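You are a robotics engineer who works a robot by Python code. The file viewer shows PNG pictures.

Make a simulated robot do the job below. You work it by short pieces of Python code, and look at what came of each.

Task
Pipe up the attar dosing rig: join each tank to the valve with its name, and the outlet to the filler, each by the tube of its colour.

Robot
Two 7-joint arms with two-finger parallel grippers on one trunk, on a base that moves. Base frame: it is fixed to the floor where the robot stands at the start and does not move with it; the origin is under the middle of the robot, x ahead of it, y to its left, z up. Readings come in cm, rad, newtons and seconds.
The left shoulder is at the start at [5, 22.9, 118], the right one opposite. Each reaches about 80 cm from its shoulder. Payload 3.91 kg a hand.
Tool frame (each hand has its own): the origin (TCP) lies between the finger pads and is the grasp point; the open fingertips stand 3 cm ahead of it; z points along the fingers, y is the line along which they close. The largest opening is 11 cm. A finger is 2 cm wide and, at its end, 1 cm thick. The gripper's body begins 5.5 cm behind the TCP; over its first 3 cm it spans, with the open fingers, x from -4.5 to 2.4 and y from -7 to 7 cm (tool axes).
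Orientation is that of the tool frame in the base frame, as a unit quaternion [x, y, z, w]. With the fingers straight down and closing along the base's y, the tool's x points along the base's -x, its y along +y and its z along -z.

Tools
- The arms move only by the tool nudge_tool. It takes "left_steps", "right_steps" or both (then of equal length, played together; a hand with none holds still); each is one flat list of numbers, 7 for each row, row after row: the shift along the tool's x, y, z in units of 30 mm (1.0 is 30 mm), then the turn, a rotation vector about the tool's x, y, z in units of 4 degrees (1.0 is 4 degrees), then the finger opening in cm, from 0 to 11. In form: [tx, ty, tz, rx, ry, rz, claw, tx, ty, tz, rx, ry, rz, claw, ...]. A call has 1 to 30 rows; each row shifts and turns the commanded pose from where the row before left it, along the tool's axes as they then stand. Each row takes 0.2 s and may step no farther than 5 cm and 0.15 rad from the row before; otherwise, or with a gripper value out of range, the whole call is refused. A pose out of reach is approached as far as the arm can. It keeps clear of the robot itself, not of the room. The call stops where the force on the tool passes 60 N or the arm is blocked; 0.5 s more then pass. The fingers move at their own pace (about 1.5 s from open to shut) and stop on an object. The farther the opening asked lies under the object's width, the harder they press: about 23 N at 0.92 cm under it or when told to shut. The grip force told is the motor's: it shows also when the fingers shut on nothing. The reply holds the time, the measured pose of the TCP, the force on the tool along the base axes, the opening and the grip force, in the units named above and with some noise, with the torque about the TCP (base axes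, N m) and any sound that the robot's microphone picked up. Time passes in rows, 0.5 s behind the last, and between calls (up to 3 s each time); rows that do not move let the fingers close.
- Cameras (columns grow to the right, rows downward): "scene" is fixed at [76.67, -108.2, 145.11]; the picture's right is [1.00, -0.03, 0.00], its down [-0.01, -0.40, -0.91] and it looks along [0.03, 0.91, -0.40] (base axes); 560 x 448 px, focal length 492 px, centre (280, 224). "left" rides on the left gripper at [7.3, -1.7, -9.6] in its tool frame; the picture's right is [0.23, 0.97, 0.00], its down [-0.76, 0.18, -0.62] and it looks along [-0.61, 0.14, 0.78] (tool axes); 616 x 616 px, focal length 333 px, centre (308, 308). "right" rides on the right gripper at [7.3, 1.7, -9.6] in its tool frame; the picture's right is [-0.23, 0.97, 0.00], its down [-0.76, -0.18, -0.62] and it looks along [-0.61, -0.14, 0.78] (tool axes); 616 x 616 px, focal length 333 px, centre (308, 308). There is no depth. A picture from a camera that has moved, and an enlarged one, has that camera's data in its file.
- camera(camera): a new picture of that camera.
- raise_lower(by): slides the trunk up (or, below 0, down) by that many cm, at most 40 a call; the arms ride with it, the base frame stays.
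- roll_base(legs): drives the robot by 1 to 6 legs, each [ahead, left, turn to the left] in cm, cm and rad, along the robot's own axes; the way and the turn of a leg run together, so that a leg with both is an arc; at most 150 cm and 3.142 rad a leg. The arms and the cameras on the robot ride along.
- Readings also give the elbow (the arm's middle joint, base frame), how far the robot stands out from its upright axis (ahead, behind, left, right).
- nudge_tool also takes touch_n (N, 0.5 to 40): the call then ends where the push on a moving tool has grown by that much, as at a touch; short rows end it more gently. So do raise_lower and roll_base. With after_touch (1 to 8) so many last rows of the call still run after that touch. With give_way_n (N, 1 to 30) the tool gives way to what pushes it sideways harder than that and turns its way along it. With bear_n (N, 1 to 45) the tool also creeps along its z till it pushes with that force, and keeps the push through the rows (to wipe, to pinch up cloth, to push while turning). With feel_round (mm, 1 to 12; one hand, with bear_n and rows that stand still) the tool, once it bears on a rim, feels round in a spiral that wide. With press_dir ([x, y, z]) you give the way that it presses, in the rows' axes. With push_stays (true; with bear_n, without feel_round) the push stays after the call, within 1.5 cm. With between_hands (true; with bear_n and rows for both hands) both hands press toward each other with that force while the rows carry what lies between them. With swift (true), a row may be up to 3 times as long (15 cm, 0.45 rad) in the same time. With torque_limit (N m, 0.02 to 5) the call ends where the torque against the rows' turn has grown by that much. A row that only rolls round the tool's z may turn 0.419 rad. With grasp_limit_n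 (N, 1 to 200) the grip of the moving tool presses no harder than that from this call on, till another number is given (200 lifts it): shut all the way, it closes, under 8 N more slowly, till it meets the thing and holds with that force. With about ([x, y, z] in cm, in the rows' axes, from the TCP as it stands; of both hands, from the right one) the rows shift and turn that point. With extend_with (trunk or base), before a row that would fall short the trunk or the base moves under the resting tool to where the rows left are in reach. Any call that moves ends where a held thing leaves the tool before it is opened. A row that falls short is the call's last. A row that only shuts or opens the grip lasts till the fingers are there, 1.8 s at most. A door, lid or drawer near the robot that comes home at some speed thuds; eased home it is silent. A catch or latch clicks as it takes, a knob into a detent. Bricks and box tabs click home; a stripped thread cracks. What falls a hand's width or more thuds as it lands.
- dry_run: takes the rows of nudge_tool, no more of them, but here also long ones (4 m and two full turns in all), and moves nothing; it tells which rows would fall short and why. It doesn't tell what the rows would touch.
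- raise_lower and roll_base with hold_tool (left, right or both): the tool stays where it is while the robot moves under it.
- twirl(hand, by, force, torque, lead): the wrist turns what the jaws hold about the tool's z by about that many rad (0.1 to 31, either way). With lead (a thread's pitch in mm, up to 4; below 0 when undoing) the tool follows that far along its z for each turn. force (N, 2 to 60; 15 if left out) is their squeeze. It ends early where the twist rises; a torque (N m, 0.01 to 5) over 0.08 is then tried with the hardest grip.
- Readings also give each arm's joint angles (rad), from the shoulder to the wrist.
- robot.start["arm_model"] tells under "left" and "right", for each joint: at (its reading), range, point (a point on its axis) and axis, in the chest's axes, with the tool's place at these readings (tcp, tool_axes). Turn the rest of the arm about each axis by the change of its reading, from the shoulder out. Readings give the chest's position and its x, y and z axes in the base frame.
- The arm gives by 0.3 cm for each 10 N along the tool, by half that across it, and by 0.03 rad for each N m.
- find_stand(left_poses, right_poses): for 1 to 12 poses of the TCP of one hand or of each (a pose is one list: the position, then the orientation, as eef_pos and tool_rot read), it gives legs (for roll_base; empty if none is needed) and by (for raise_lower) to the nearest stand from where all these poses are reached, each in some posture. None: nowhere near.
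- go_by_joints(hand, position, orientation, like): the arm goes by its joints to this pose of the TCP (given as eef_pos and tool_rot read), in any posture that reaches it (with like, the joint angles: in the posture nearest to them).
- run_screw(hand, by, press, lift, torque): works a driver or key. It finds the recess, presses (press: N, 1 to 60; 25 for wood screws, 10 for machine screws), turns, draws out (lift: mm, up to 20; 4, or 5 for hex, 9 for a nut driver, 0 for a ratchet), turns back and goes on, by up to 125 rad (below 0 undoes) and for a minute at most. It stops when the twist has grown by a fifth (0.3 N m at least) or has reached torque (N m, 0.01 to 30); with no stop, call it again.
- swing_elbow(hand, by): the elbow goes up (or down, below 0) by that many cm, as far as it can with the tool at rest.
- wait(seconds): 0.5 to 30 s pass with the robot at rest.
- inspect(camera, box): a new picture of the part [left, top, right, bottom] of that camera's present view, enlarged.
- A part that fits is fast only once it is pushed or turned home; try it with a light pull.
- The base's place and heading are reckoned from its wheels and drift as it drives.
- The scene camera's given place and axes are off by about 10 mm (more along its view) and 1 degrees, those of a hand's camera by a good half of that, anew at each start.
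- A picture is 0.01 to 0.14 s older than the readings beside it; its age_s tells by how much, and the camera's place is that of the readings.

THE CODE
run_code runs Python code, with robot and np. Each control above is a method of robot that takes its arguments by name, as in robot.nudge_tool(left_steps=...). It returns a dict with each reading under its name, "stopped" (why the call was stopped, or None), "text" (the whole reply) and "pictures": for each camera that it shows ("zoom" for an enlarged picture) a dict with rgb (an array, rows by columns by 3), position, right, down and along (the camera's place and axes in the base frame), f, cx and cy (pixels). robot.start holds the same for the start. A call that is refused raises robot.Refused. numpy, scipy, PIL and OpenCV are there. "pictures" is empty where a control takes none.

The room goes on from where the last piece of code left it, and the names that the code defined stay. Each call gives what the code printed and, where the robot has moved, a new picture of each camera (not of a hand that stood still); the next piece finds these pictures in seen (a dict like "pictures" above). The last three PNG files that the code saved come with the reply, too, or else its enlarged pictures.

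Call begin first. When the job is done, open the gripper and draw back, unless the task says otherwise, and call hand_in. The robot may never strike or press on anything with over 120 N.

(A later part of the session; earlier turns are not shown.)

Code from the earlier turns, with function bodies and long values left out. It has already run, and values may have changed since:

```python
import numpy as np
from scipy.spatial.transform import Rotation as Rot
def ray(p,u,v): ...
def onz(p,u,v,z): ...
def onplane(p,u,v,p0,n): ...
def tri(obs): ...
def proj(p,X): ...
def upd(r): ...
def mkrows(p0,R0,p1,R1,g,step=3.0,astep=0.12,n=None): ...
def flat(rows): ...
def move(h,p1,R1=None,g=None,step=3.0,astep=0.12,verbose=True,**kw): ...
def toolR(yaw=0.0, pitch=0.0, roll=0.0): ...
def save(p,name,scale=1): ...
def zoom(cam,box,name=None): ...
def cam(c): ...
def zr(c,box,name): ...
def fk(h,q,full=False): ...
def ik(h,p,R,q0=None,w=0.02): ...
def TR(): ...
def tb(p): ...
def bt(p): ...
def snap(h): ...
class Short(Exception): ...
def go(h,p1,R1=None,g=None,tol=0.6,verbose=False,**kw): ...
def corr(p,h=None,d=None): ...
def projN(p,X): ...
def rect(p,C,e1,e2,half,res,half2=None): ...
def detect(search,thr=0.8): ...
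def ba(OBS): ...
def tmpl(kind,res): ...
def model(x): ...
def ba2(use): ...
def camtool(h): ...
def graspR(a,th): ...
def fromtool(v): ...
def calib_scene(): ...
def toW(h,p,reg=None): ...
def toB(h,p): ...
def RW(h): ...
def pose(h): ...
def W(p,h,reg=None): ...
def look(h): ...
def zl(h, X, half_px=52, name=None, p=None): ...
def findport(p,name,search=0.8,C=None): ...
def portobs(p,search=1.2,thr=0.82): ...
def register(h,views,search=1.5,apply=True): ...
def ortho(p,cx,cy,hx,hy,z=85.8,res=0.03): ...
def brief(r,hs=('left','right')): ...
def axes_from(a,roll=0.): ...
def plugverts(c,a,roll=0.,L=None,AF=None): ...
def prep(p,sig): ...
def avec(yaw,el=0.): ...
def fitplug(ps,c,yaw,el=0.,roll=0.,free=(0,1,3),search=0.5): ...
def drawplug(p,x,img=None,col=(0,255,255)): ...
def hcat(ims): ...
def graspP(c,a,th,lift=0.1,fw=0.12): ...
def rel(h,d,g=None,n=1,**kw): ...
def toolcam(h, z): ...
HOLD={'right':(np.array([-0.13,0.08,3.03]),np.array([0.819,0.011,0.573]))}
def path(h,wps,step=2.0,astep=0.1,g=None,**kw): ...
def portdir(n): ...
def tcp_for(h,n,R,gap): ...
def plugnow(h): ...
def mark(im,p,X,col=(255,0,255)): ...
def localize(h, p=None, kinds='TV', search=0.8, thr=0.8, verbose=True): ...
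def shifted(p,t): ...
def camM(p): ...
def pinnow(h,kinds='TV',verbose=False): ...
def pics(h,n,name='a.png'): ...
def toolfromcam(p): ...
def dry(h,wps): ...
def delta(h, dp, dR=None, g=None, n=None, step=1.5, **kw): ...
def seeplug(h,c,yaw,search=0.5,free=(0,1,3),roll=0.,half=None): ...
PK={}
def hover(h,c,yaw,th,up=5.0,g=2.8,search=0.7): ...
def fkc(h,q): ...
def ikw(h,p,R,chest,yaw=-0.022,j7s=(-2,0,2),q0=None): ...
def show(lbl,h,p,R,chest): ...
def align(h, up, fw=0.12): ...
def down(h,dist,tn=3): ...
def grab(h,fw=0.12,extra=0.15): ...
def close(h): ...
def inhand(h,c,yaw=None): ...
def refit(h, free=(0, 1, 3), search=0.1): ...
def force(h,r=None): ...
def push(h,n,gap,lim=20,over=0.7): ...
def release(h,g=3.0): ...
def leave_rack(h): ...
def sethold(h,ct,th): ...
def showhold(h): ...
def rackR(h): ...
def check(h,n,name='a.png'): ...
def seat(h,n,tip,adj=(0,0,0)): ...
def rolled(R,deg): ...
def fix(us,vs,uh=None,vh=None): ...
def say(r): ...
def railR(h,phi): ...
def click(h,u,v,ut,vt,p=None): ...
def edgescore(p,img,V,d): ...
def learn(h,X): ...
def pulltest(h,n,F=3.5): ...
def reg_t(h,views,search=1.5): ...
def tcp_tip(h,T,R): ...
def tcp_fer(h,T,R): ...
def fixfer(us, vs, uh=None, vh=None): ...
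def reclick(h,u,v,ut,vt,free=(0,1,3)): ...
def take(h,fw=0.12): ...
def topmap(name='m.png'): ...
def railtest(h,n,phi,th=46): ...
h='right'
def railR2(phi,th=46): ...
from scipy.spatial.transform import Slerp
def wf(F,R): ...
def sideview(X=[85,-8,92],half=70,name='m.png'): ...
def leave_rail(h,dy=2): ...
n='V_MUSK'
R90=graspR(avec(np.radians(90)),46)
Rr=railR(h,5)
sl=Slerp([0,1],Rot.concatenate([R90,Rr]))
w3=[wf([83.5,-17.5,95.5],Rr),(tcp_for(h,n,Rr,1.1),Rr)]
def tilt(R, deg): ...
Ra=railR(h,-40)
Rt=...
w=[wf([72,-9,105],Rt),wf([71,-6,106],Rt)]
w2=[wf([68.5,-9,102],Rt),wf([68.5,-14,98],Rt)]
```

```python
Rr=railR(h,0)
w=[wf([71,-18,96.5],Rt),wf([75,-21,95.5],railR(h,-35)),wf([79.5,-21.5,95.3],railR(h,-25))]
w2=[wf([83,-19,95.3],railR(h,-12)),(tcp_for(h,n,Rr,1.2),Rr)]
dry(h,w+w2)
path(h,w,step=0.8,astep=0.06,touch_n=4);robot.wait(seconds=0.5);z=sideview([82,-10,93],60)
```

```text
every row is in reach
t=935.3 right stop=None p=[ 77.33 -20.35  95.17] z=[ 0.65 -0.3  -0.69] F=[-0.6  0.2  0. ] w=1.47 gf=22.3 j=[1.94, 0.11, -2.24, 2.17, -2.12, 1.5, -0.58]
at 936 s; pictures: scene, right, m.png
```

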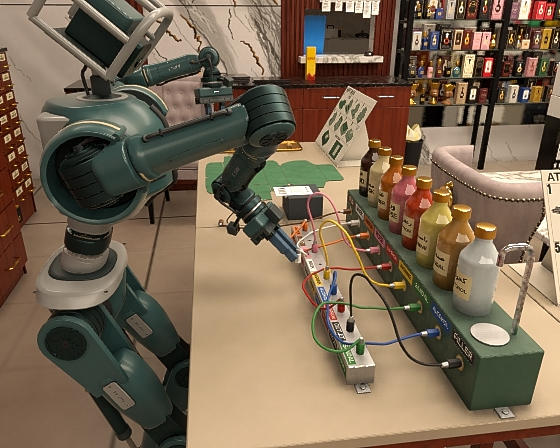

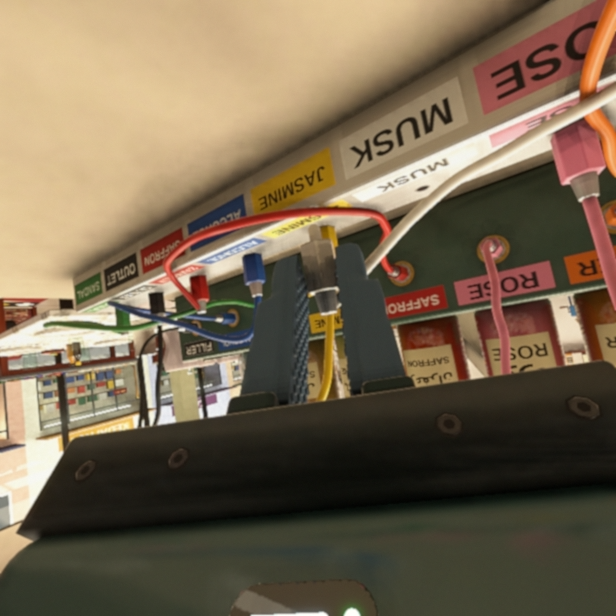

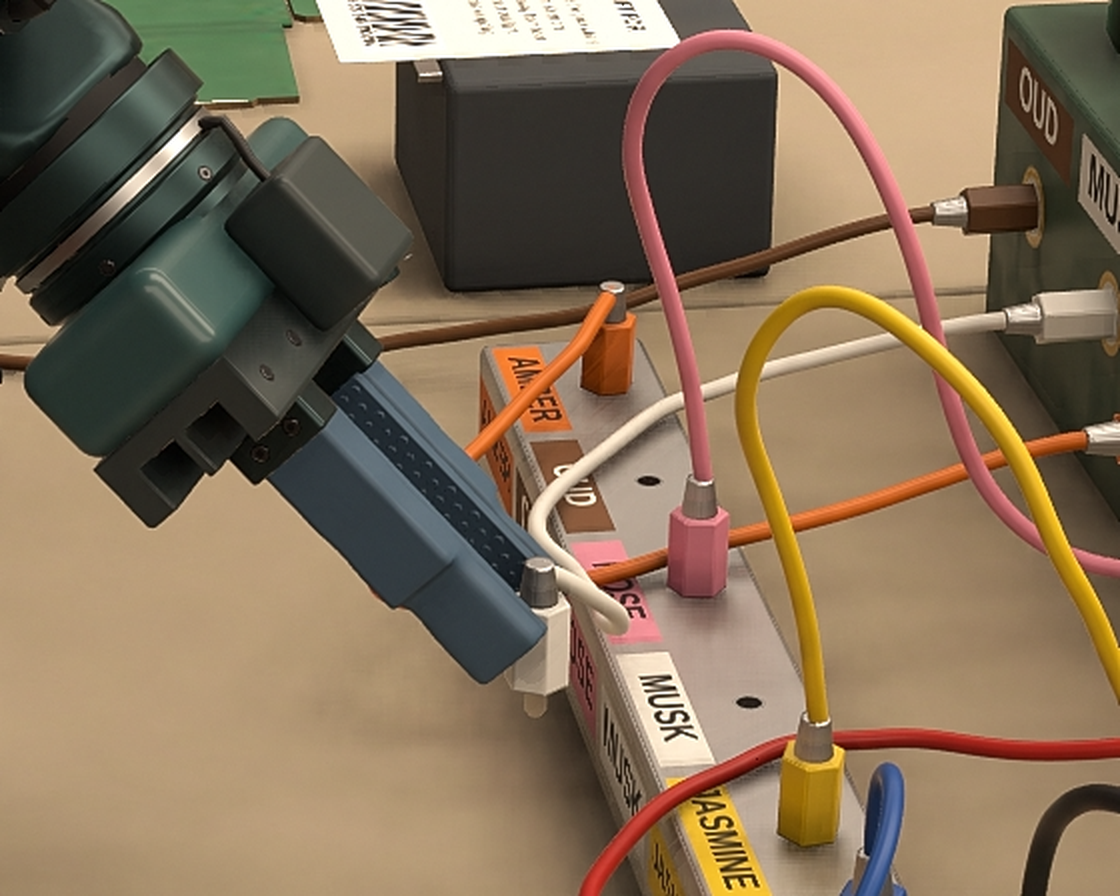

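```python
path(h,w2,step=0.8,astep=0.06,touch_n=5);tip=check(h,n);z=sideview([82,-10,93],60)
```

```text
t=938.9 right stop=None p=[ 83.45 -17.73  94.38] z=[ 0.72 -0.01 -0.69] F=[0.4 0.5 0.3] w=1.47 gf=22.7 j=[1.96, 0.19, -2.33, 2.08, -2.42, 1.14, -0.91]
loc ['V_MUSK'] [-0.08  0.07 -0.27] 0.04
tip-port [ 0.12 -0.02  1.19] [ 0.001  0.006 -1.   ]
at 939 s; pictures: scene, right, a.png, m.png
```

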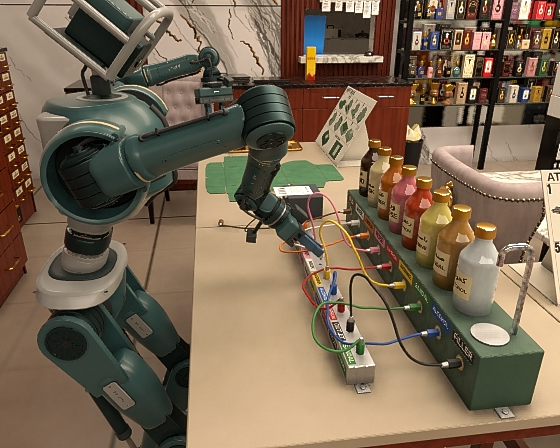

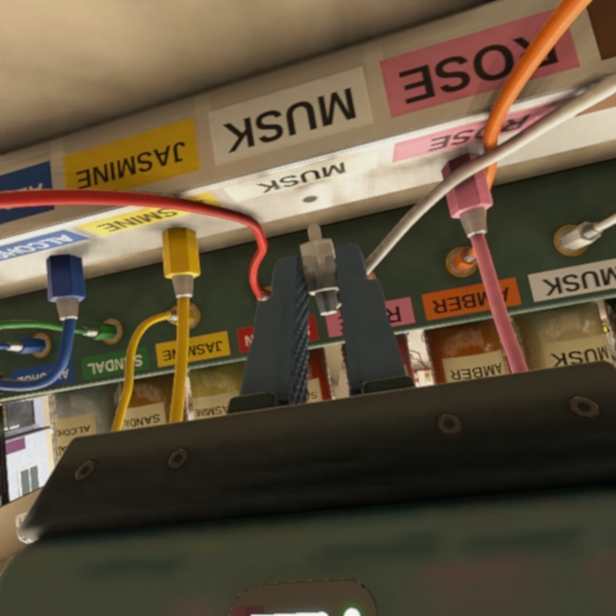

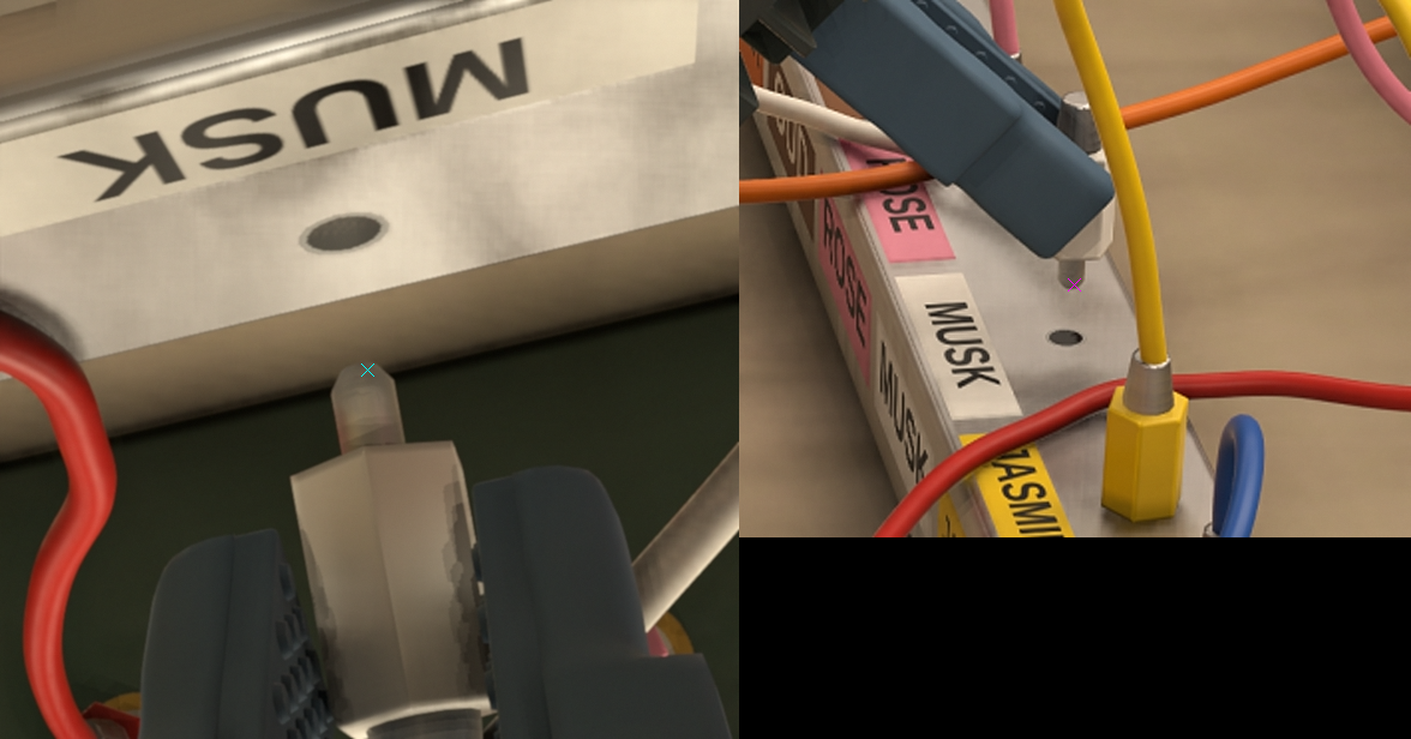

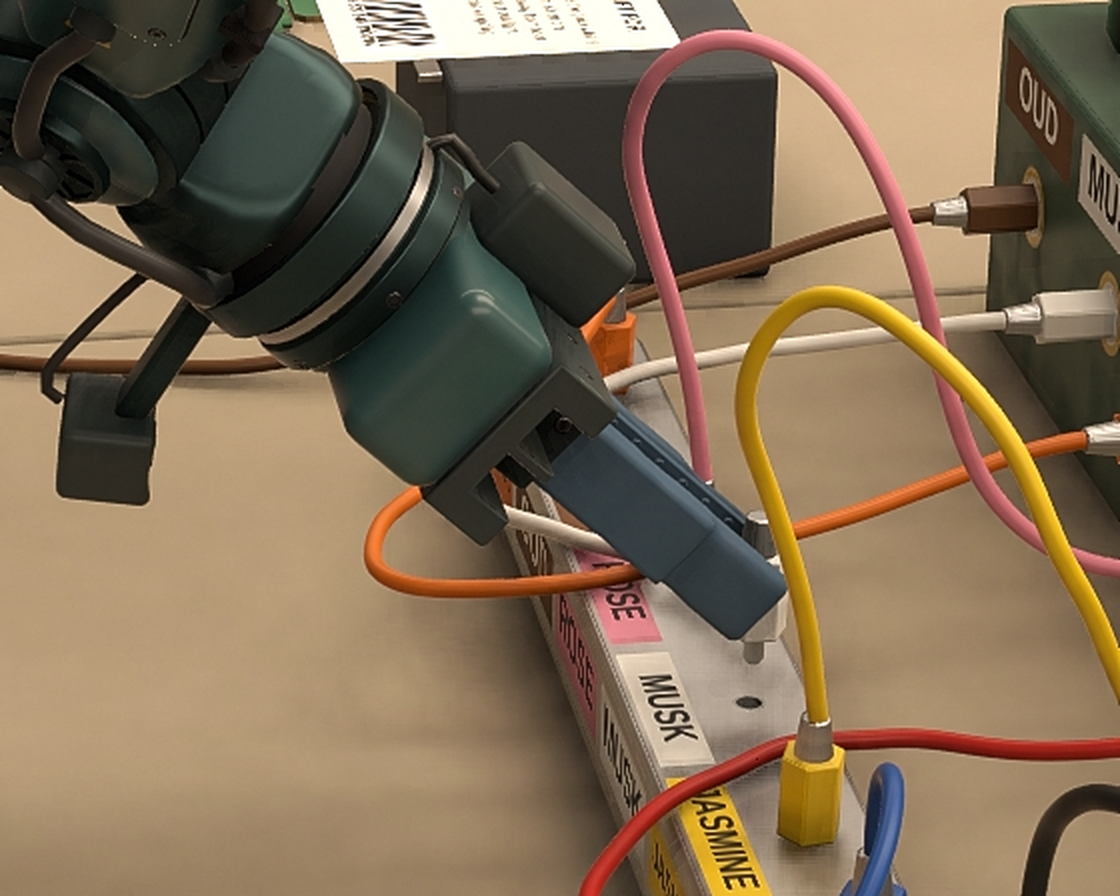

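```python
tip=fix(1071,288,361,369)
if seat(h,n,tip): leave_rail(h,2)
z=sideview([82,-6,92],60)
```

```text
fixed [-0.08 -0.06 -0.01] [0.02 0.02]
travel 1.47 (seat at 1.37) F=[-1.9 -2.1 10.6]
  >> heard: snap
pull 3.5 N, moved 0.04
V_MUSK seated
t=950.1 right stop=None p=[ 77.4  -15.54 103.31] z=[ 0.72 -0.01 -0.7 ] F=[-0.3  0.5  0. ] w=2.37 gf=0.0 j=[2.1, 0.23, -2.08, 2.28, -2.15, 1.33, -0.97]
at 950 s; pictures: scene, right, a.png, m.png
```

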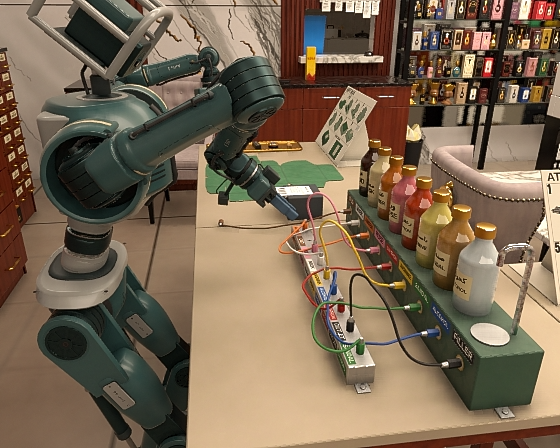

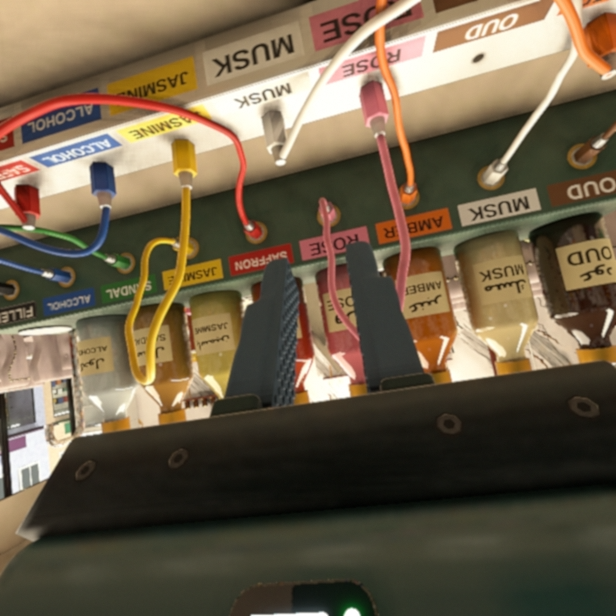

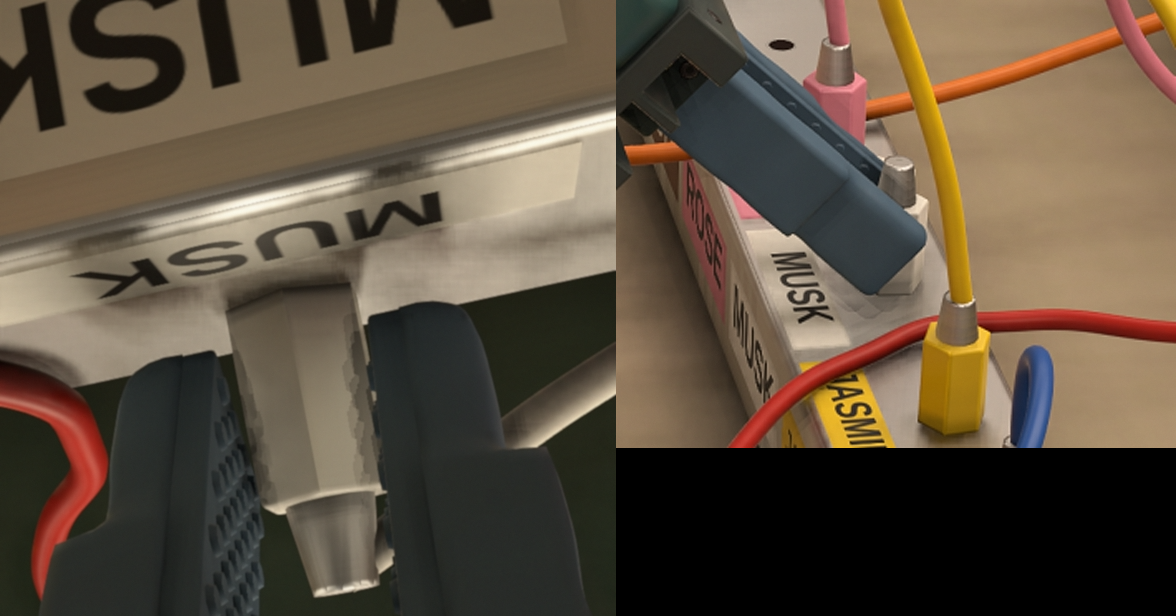

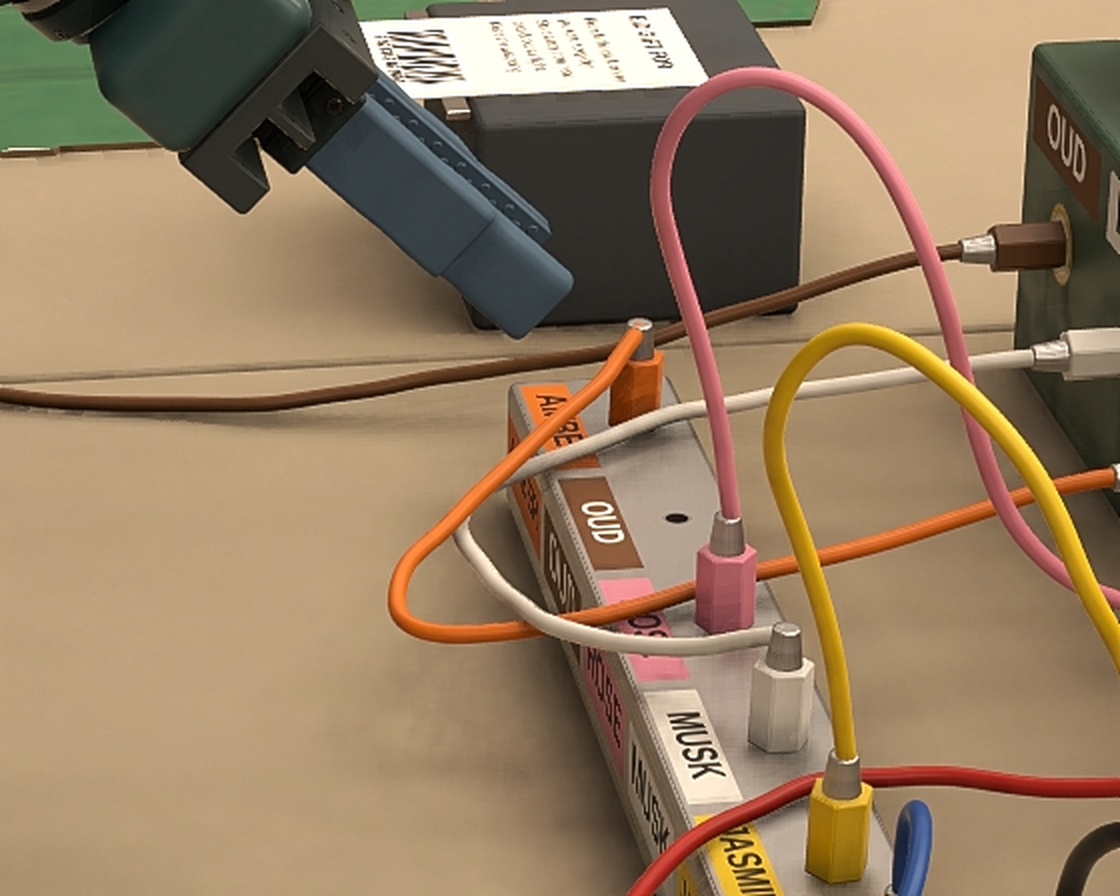

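```python
c=[63.3,19.3,85.8];a=avec(np.radians(88));Rg=graspR(a,46)
sl=Slerp([0,1],Rot.concatenate([pose(h)[1],Rg]))
w=[([74,-4,103],sl(0.3)),([68,8,98],sl(0.7)),([63.5,16,93],Rg)]
dry(h,w+[(graspP(c,a,46),None)])
path(h,w,step=2.0,astep=0.09,g=2.8)
im=hover(h,c,np.radians(88),46,up=3);save(im,'a.png')
```

```text
every row is in reach
t=955.7 right stop=None p=[63.36 15.76 92.8 ] z=[ 0.02  0.69 -0.72] F=[ 0.2 -0.3  0.8] w=2.76 gf=0.1 j=[1.28, -0.22, -1.73, 1.65, -2.18, 0.79, 0.48]
t=956.5 right stop=None p=[63.35 17.52 91.06] z=[ 0.03  0.7  -0.72] F=[-0.4  0.3 -0.2] w=2.76 gf=0.0 j=[1.24, -0.27, -1.76, 1.56, -2.22, 0.76, 0.46]
plug [64.011 18.094 85.79   1.536] 3.51
at 957 s; pictures: scene, right, a.png
```

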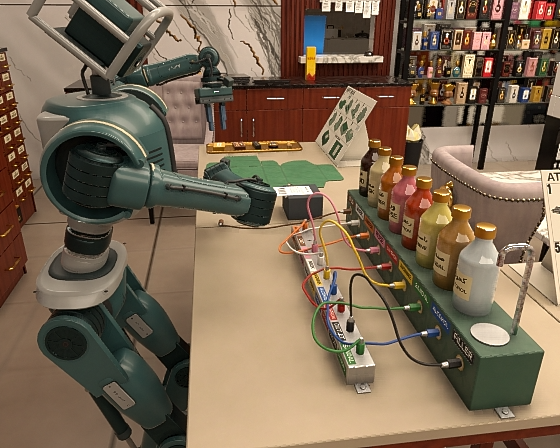

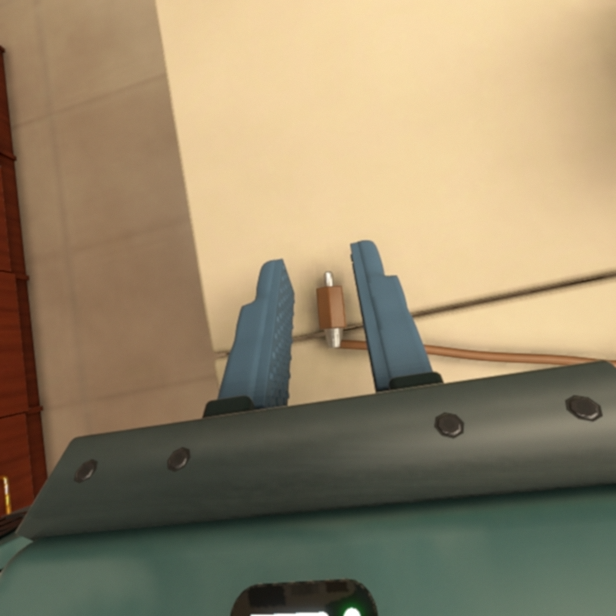

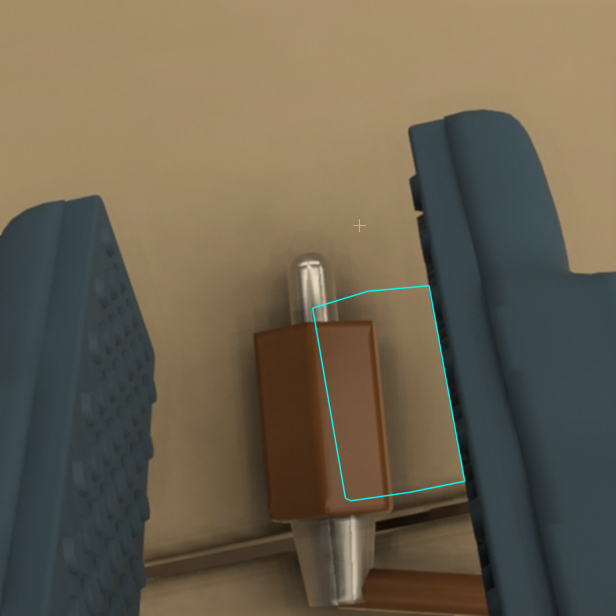

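```python
im0=reclick(h,322,420,310,255)
x=PK[h]['x'];im1=hover(h,[x[0],x[1],85.8],x[3],46,up=3,search=0.25);save(hcat([im0,im1]),'a.png')
```

```text
[63.195 17.922 85.79   1.457  0.     0.     2.19   1.33 ] 3.6752877701140676
t=957.2 right stop=None p=[63.04 16.03 90.91] z=[ 0.08  0.69 -0.72] F=[0.1 1.3 0. ] w=2.76 gf=0.1 j=[1.2, -0.23, -1.75, 1.65, -2.35, 0.83, 0.62]
plug [63.366 17.851 85.79   1.456] 3.77
at 957 s; pictures: scene, right, a.png
```

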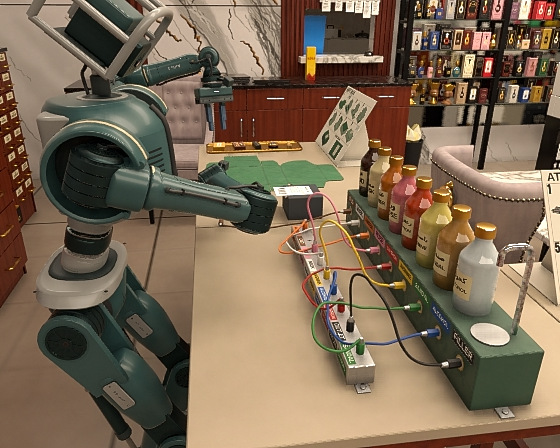

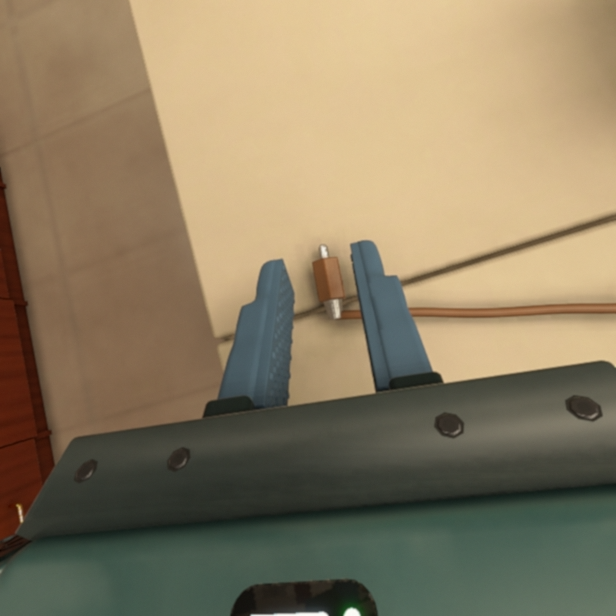

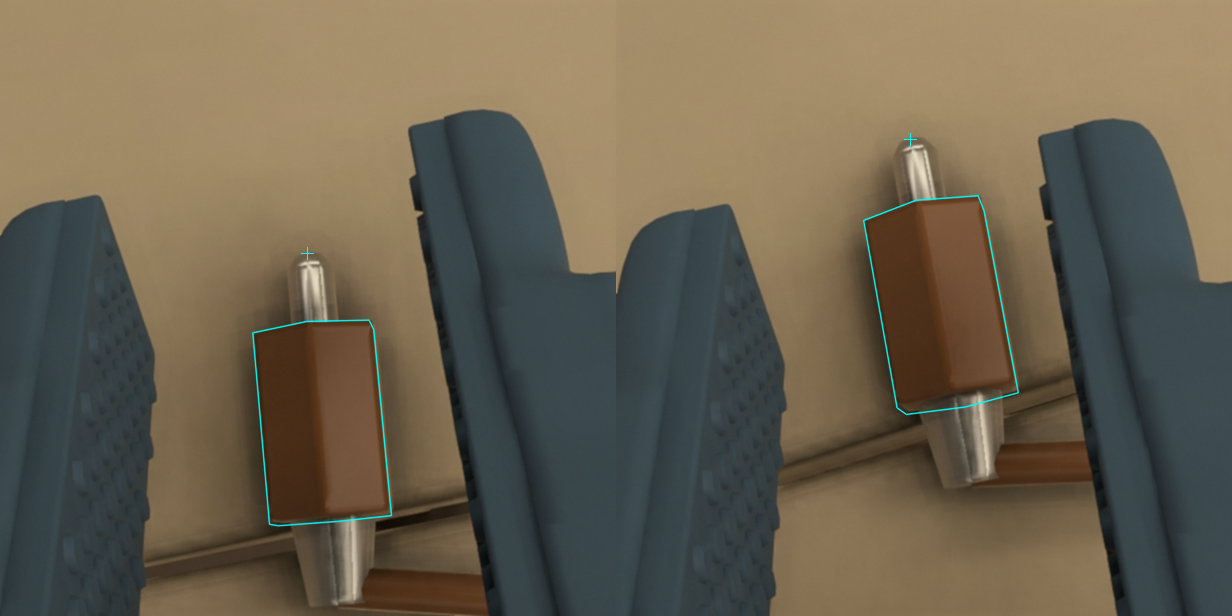

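```python
im=take(h,fw=0.18);save(im,'b.png')
n='V_OUD';p0=pose(h)[0];R0=pose(h)[1];Rr=railR(h,0)
def tl(phi,deg):
    Ra=railR(h,phi);Rt=tilt(Ra,deg)
    return Rt if Rt.apply([0,0,1])[2]<Ra.apply([0,0,1])[2] else tilt(Ra,-deg)
w=[(p0+[0.8,-0.5,3],None),wf([65,11,91],tl(-75,70)),wf([65.5,4,93.5],tl(-60,45)),wf([67.5,-3,95],tl(-50,35)),wf([72,-10,96],tl(-40,25))]
w2=[wf([77,-10.5,96],railR(h,-30)),wf([81,-8,96],railR(h,-20))]
w3=[wf([84,-5.5,95.3],railR(h,-10)),(tcp_for(h,n,Rr,1.2),Rr)]
print([ (R.apply(HOLD[h][1])).round(2) for P,R in w[1:]])
dry(h,w+w2+w3)
```

```text
t=959.4 right stop=None p=[62.95 16.09 87.81] z=[ 0.08  0.69 -0.72] F=[0.1 0.1 0.1] w=2.76 gf=0.1 j=[1.16, -0.23, -1.81, 1.6, -2.39, 0.78, 0.62]
open: tcp z 87.99 / 88.00 in tool [-0.16  0.05  2.89] [ 0.724 -0.011  0.69 ] 4.05
t=961.2 right stop=None p=[63.03 16.01 88.01] z=[ 0.08  0.69 -0.72] F=[-0.4 -0.7 -0.1] w=1.44 gf=23.0 j=[1.17, -0.23, -1.8, 1.6, -2.39, 0.78, 0.62]
[array([-0.24,  0.91, -0.34]), array([-0.35,  0.61, -0.71]), array([-0.37,  0.44, -0.82]), array([-0.32,  0.27, -0.91])]
every row is in reach
at 961 s; pictures: scene, right, b.png
```

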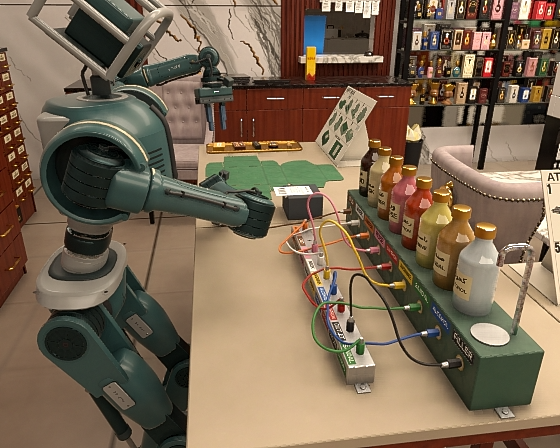

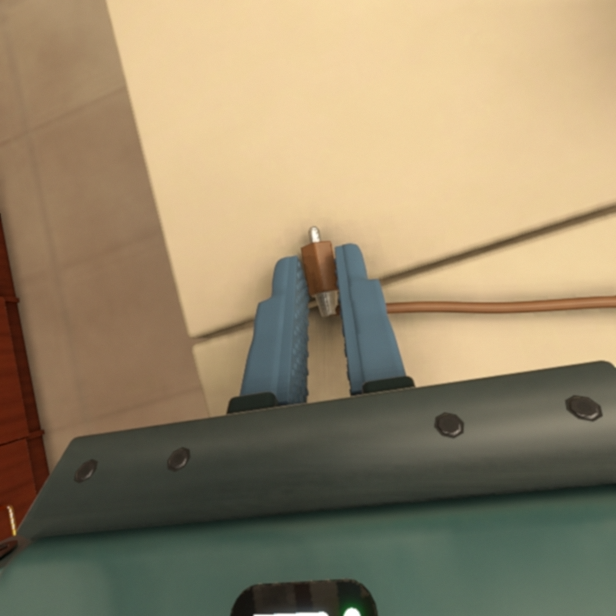

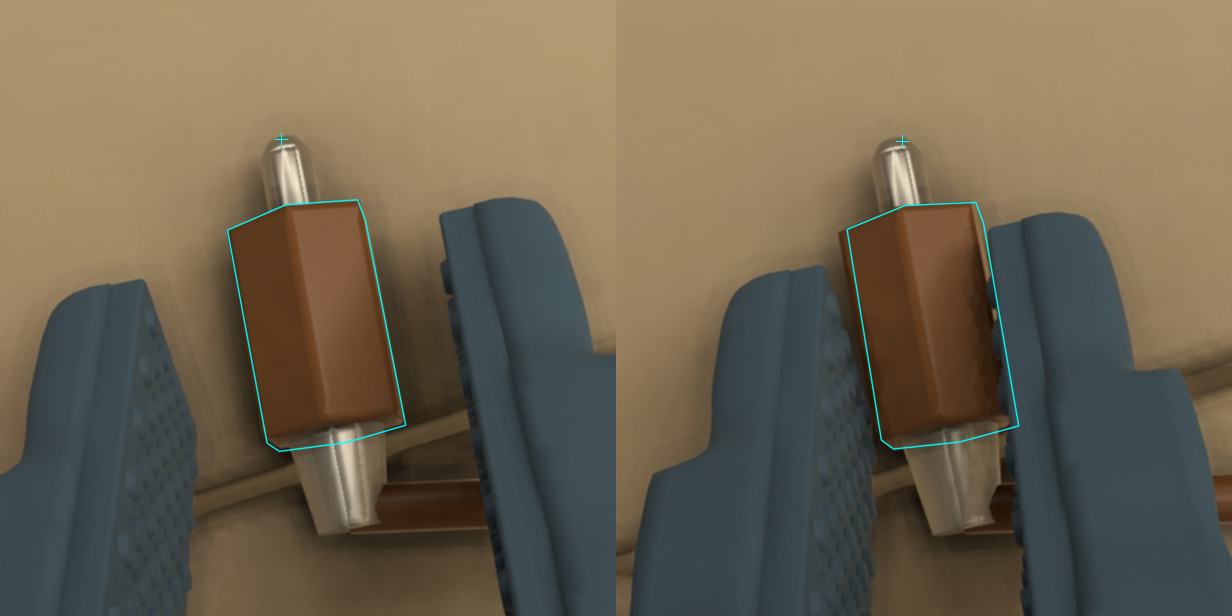

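```python
path(h,w[:1],step=1.0)
path(h,w[1:],step=0.9,astep=0.07,touch_n=3.5);robot.wait(seconds=0.5);z=sideview([80,-2,92],60)
```

```text
t=962.4 right stop=None p=[63.68 15.43 91.07] z=[ 0.08  0.69 -0.72] F=[ 0.3 -1.1  0. ] w=1.44 gf=22.6 j=[1.23, -0.21, -1.75, 1.66, -2.32, 0.83, 0.6]
t=973.8 right stop=None p=[70.4  -8.5  96.89] z=[ 0.27 -0.24 -0.93] F=[ 0.8 -1.1  0.6] w=1.44 gf=23.3 j=[1.82, -0.06, -1.86, 1.9, -1.62, 1.53, -0.54]
at 974 s; pictures: scene, right, m.png
```

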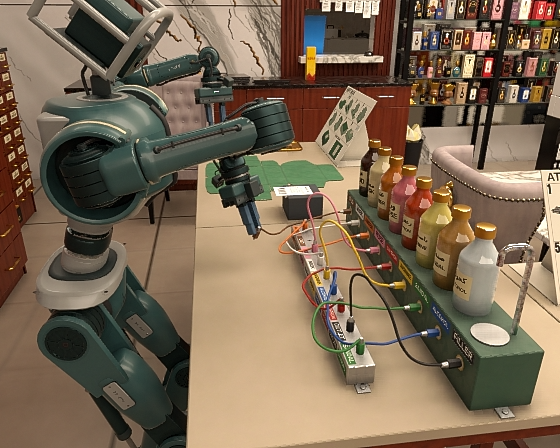

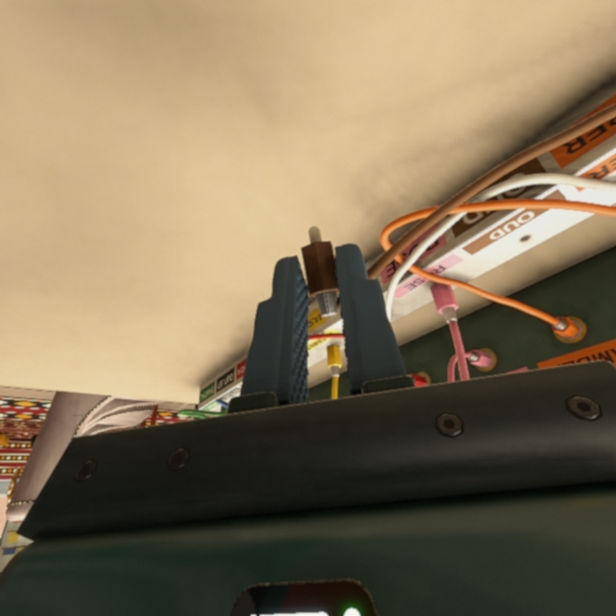

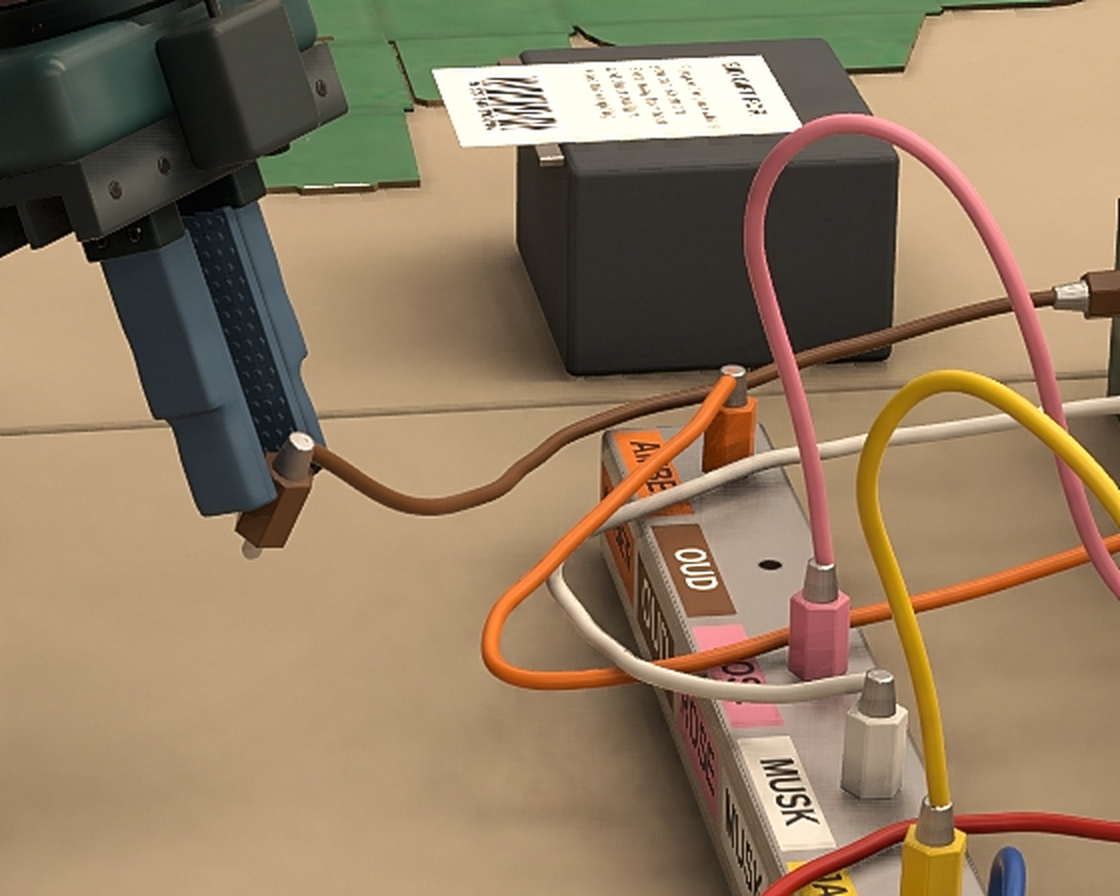

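```python
w2=[wf([76.5,-12,97],railR(h,-32)),wf([80.5,-10.5,97.3],railR(h,-25)),wf([83,-7,96.5],railR(h,-15))]
w3=[wf([85,-5,95.3],railR(h,-5)),(tcp_for(h,n,Rr,1.2),Rr)]
dry(h,w2+w3)
path(h,w2,step=0.8,astep=0.06,touch_n=4);robot.wait(seconds=0.5);z=sideview([82,-2,92],55)
```

```text
every row is in reach
t=980.1 right stop=None p=[80.71 -6.37 96.34] z=[ 0.69 -0.19 -0.7 ] F=[-0.7  0.8  0.6] w=1.44 gf=23.3 j=[1.9, -0.2, -2.1, 1.77, -2.02, 1.42, -0.83]
at 981 s; pictures: scene, right, m.png
```

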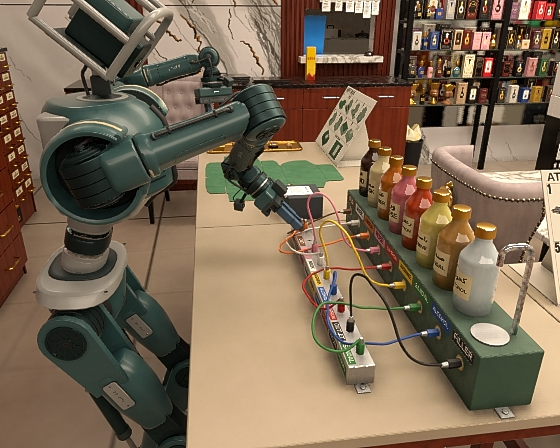

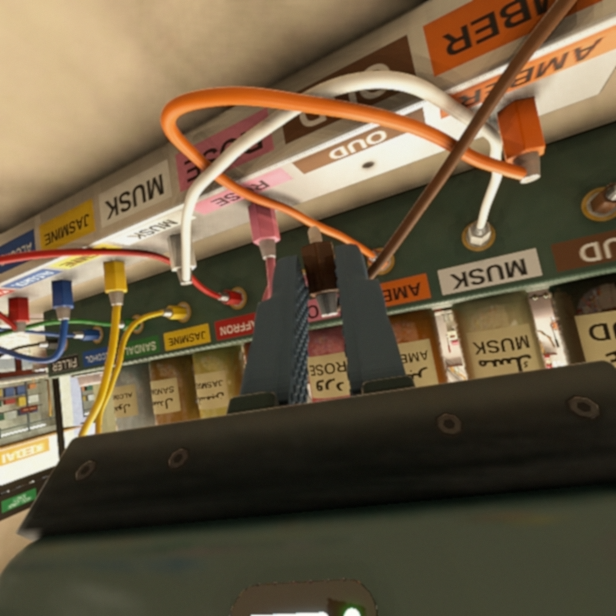

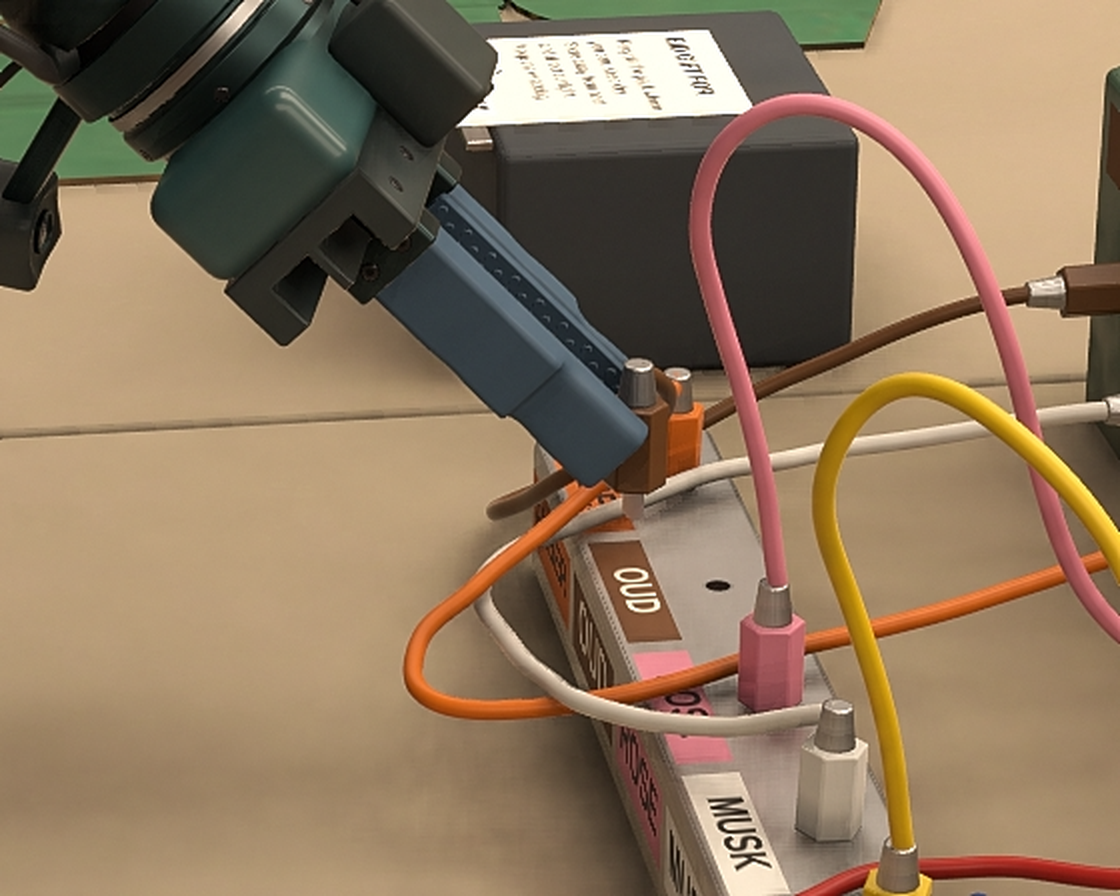

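```python
path(h,w3,step=0.7,astep=0.06,touch_n=5);tip=check(h,n)
```

```text
t=982.6 right stop=None p=[83.42 -4.46 94.25] z=[ 0.72 -0.01 -0.69] F=[-0.4 -0.8 -0.4] w=1.44 gf=22.7 j=[1.83, -0.15, -2.15, 1.74, -2.22, 1.24, -1.0]
loc ['V_OUD'] [-0.06 -0.02 -0.14] 0.02
tip-port [0.06 0.12 1.23] [ 0.005  0.003 -1.   ]
at 983 s; pictures: scene, right, a.png
```

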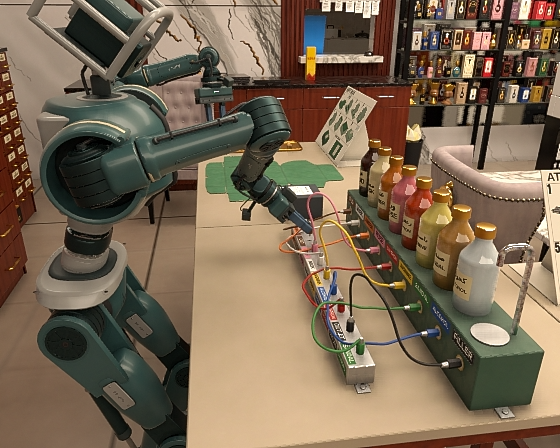

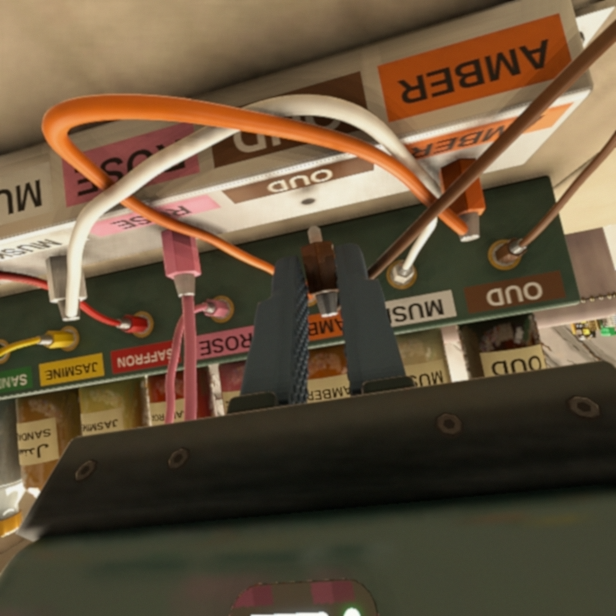

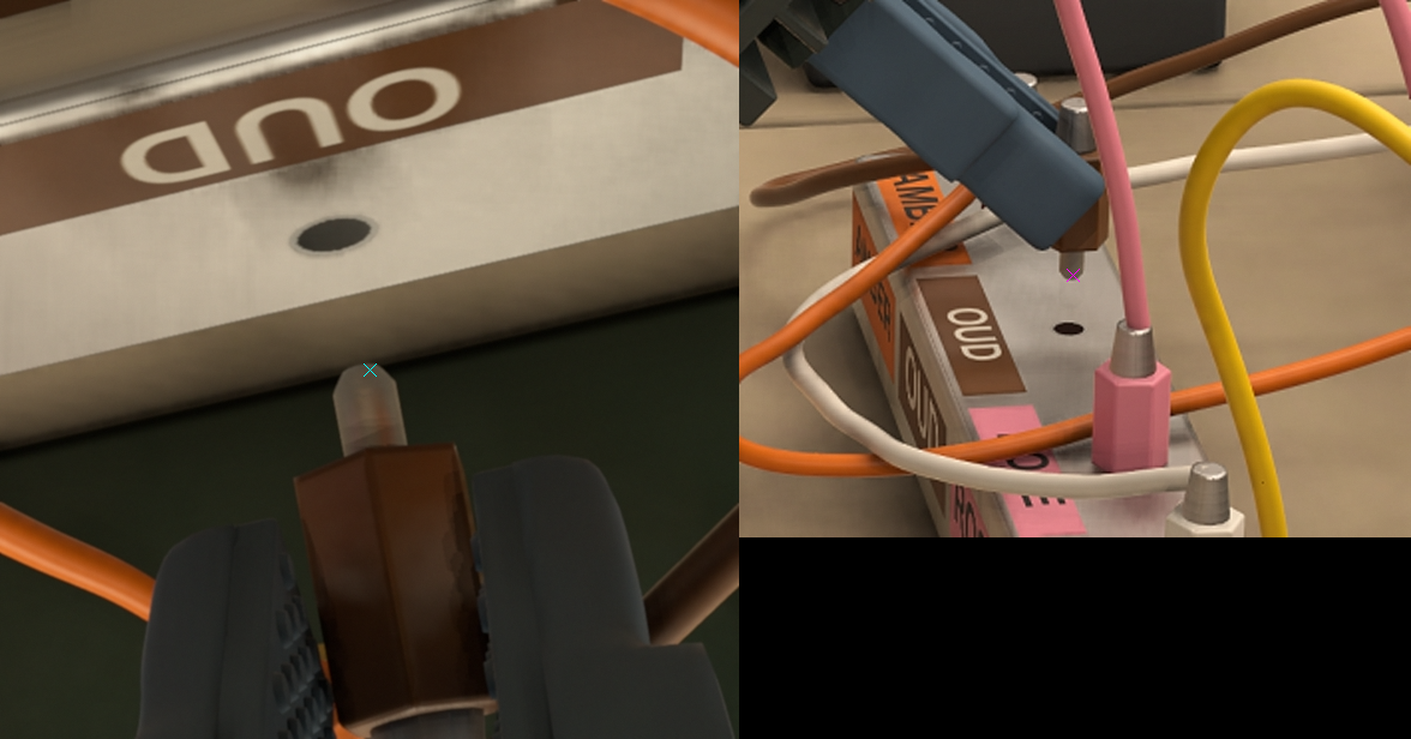

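```python
tip=fix(1071,277,362,369)
if seat(h,n,tip): leave_rail(h,0)
z=sideview([84,-6,92],60)
```

```text
fixed [-0.05 -0.06 -0.01] [0. 0.]
travel 1.47 (seat at 1.37) F=[-1.2  0.6 12.1]
  >> heard: snap
pull 3.2 N, moved 0.05
V_OUD seated
t=993.9 right stop=None p=[ 77.27  -4.62 102.96] z=[ 0.72 -0.01 -0.69] F=[ 0.4 -0.2 -0.4] w=2.36 gf=0.0 j=[2.02, -0.1, -1.94, 1.96, -2.04, 1.41, -1.0]
at 994 s; pictures: scene, right, a.png, m.png
```

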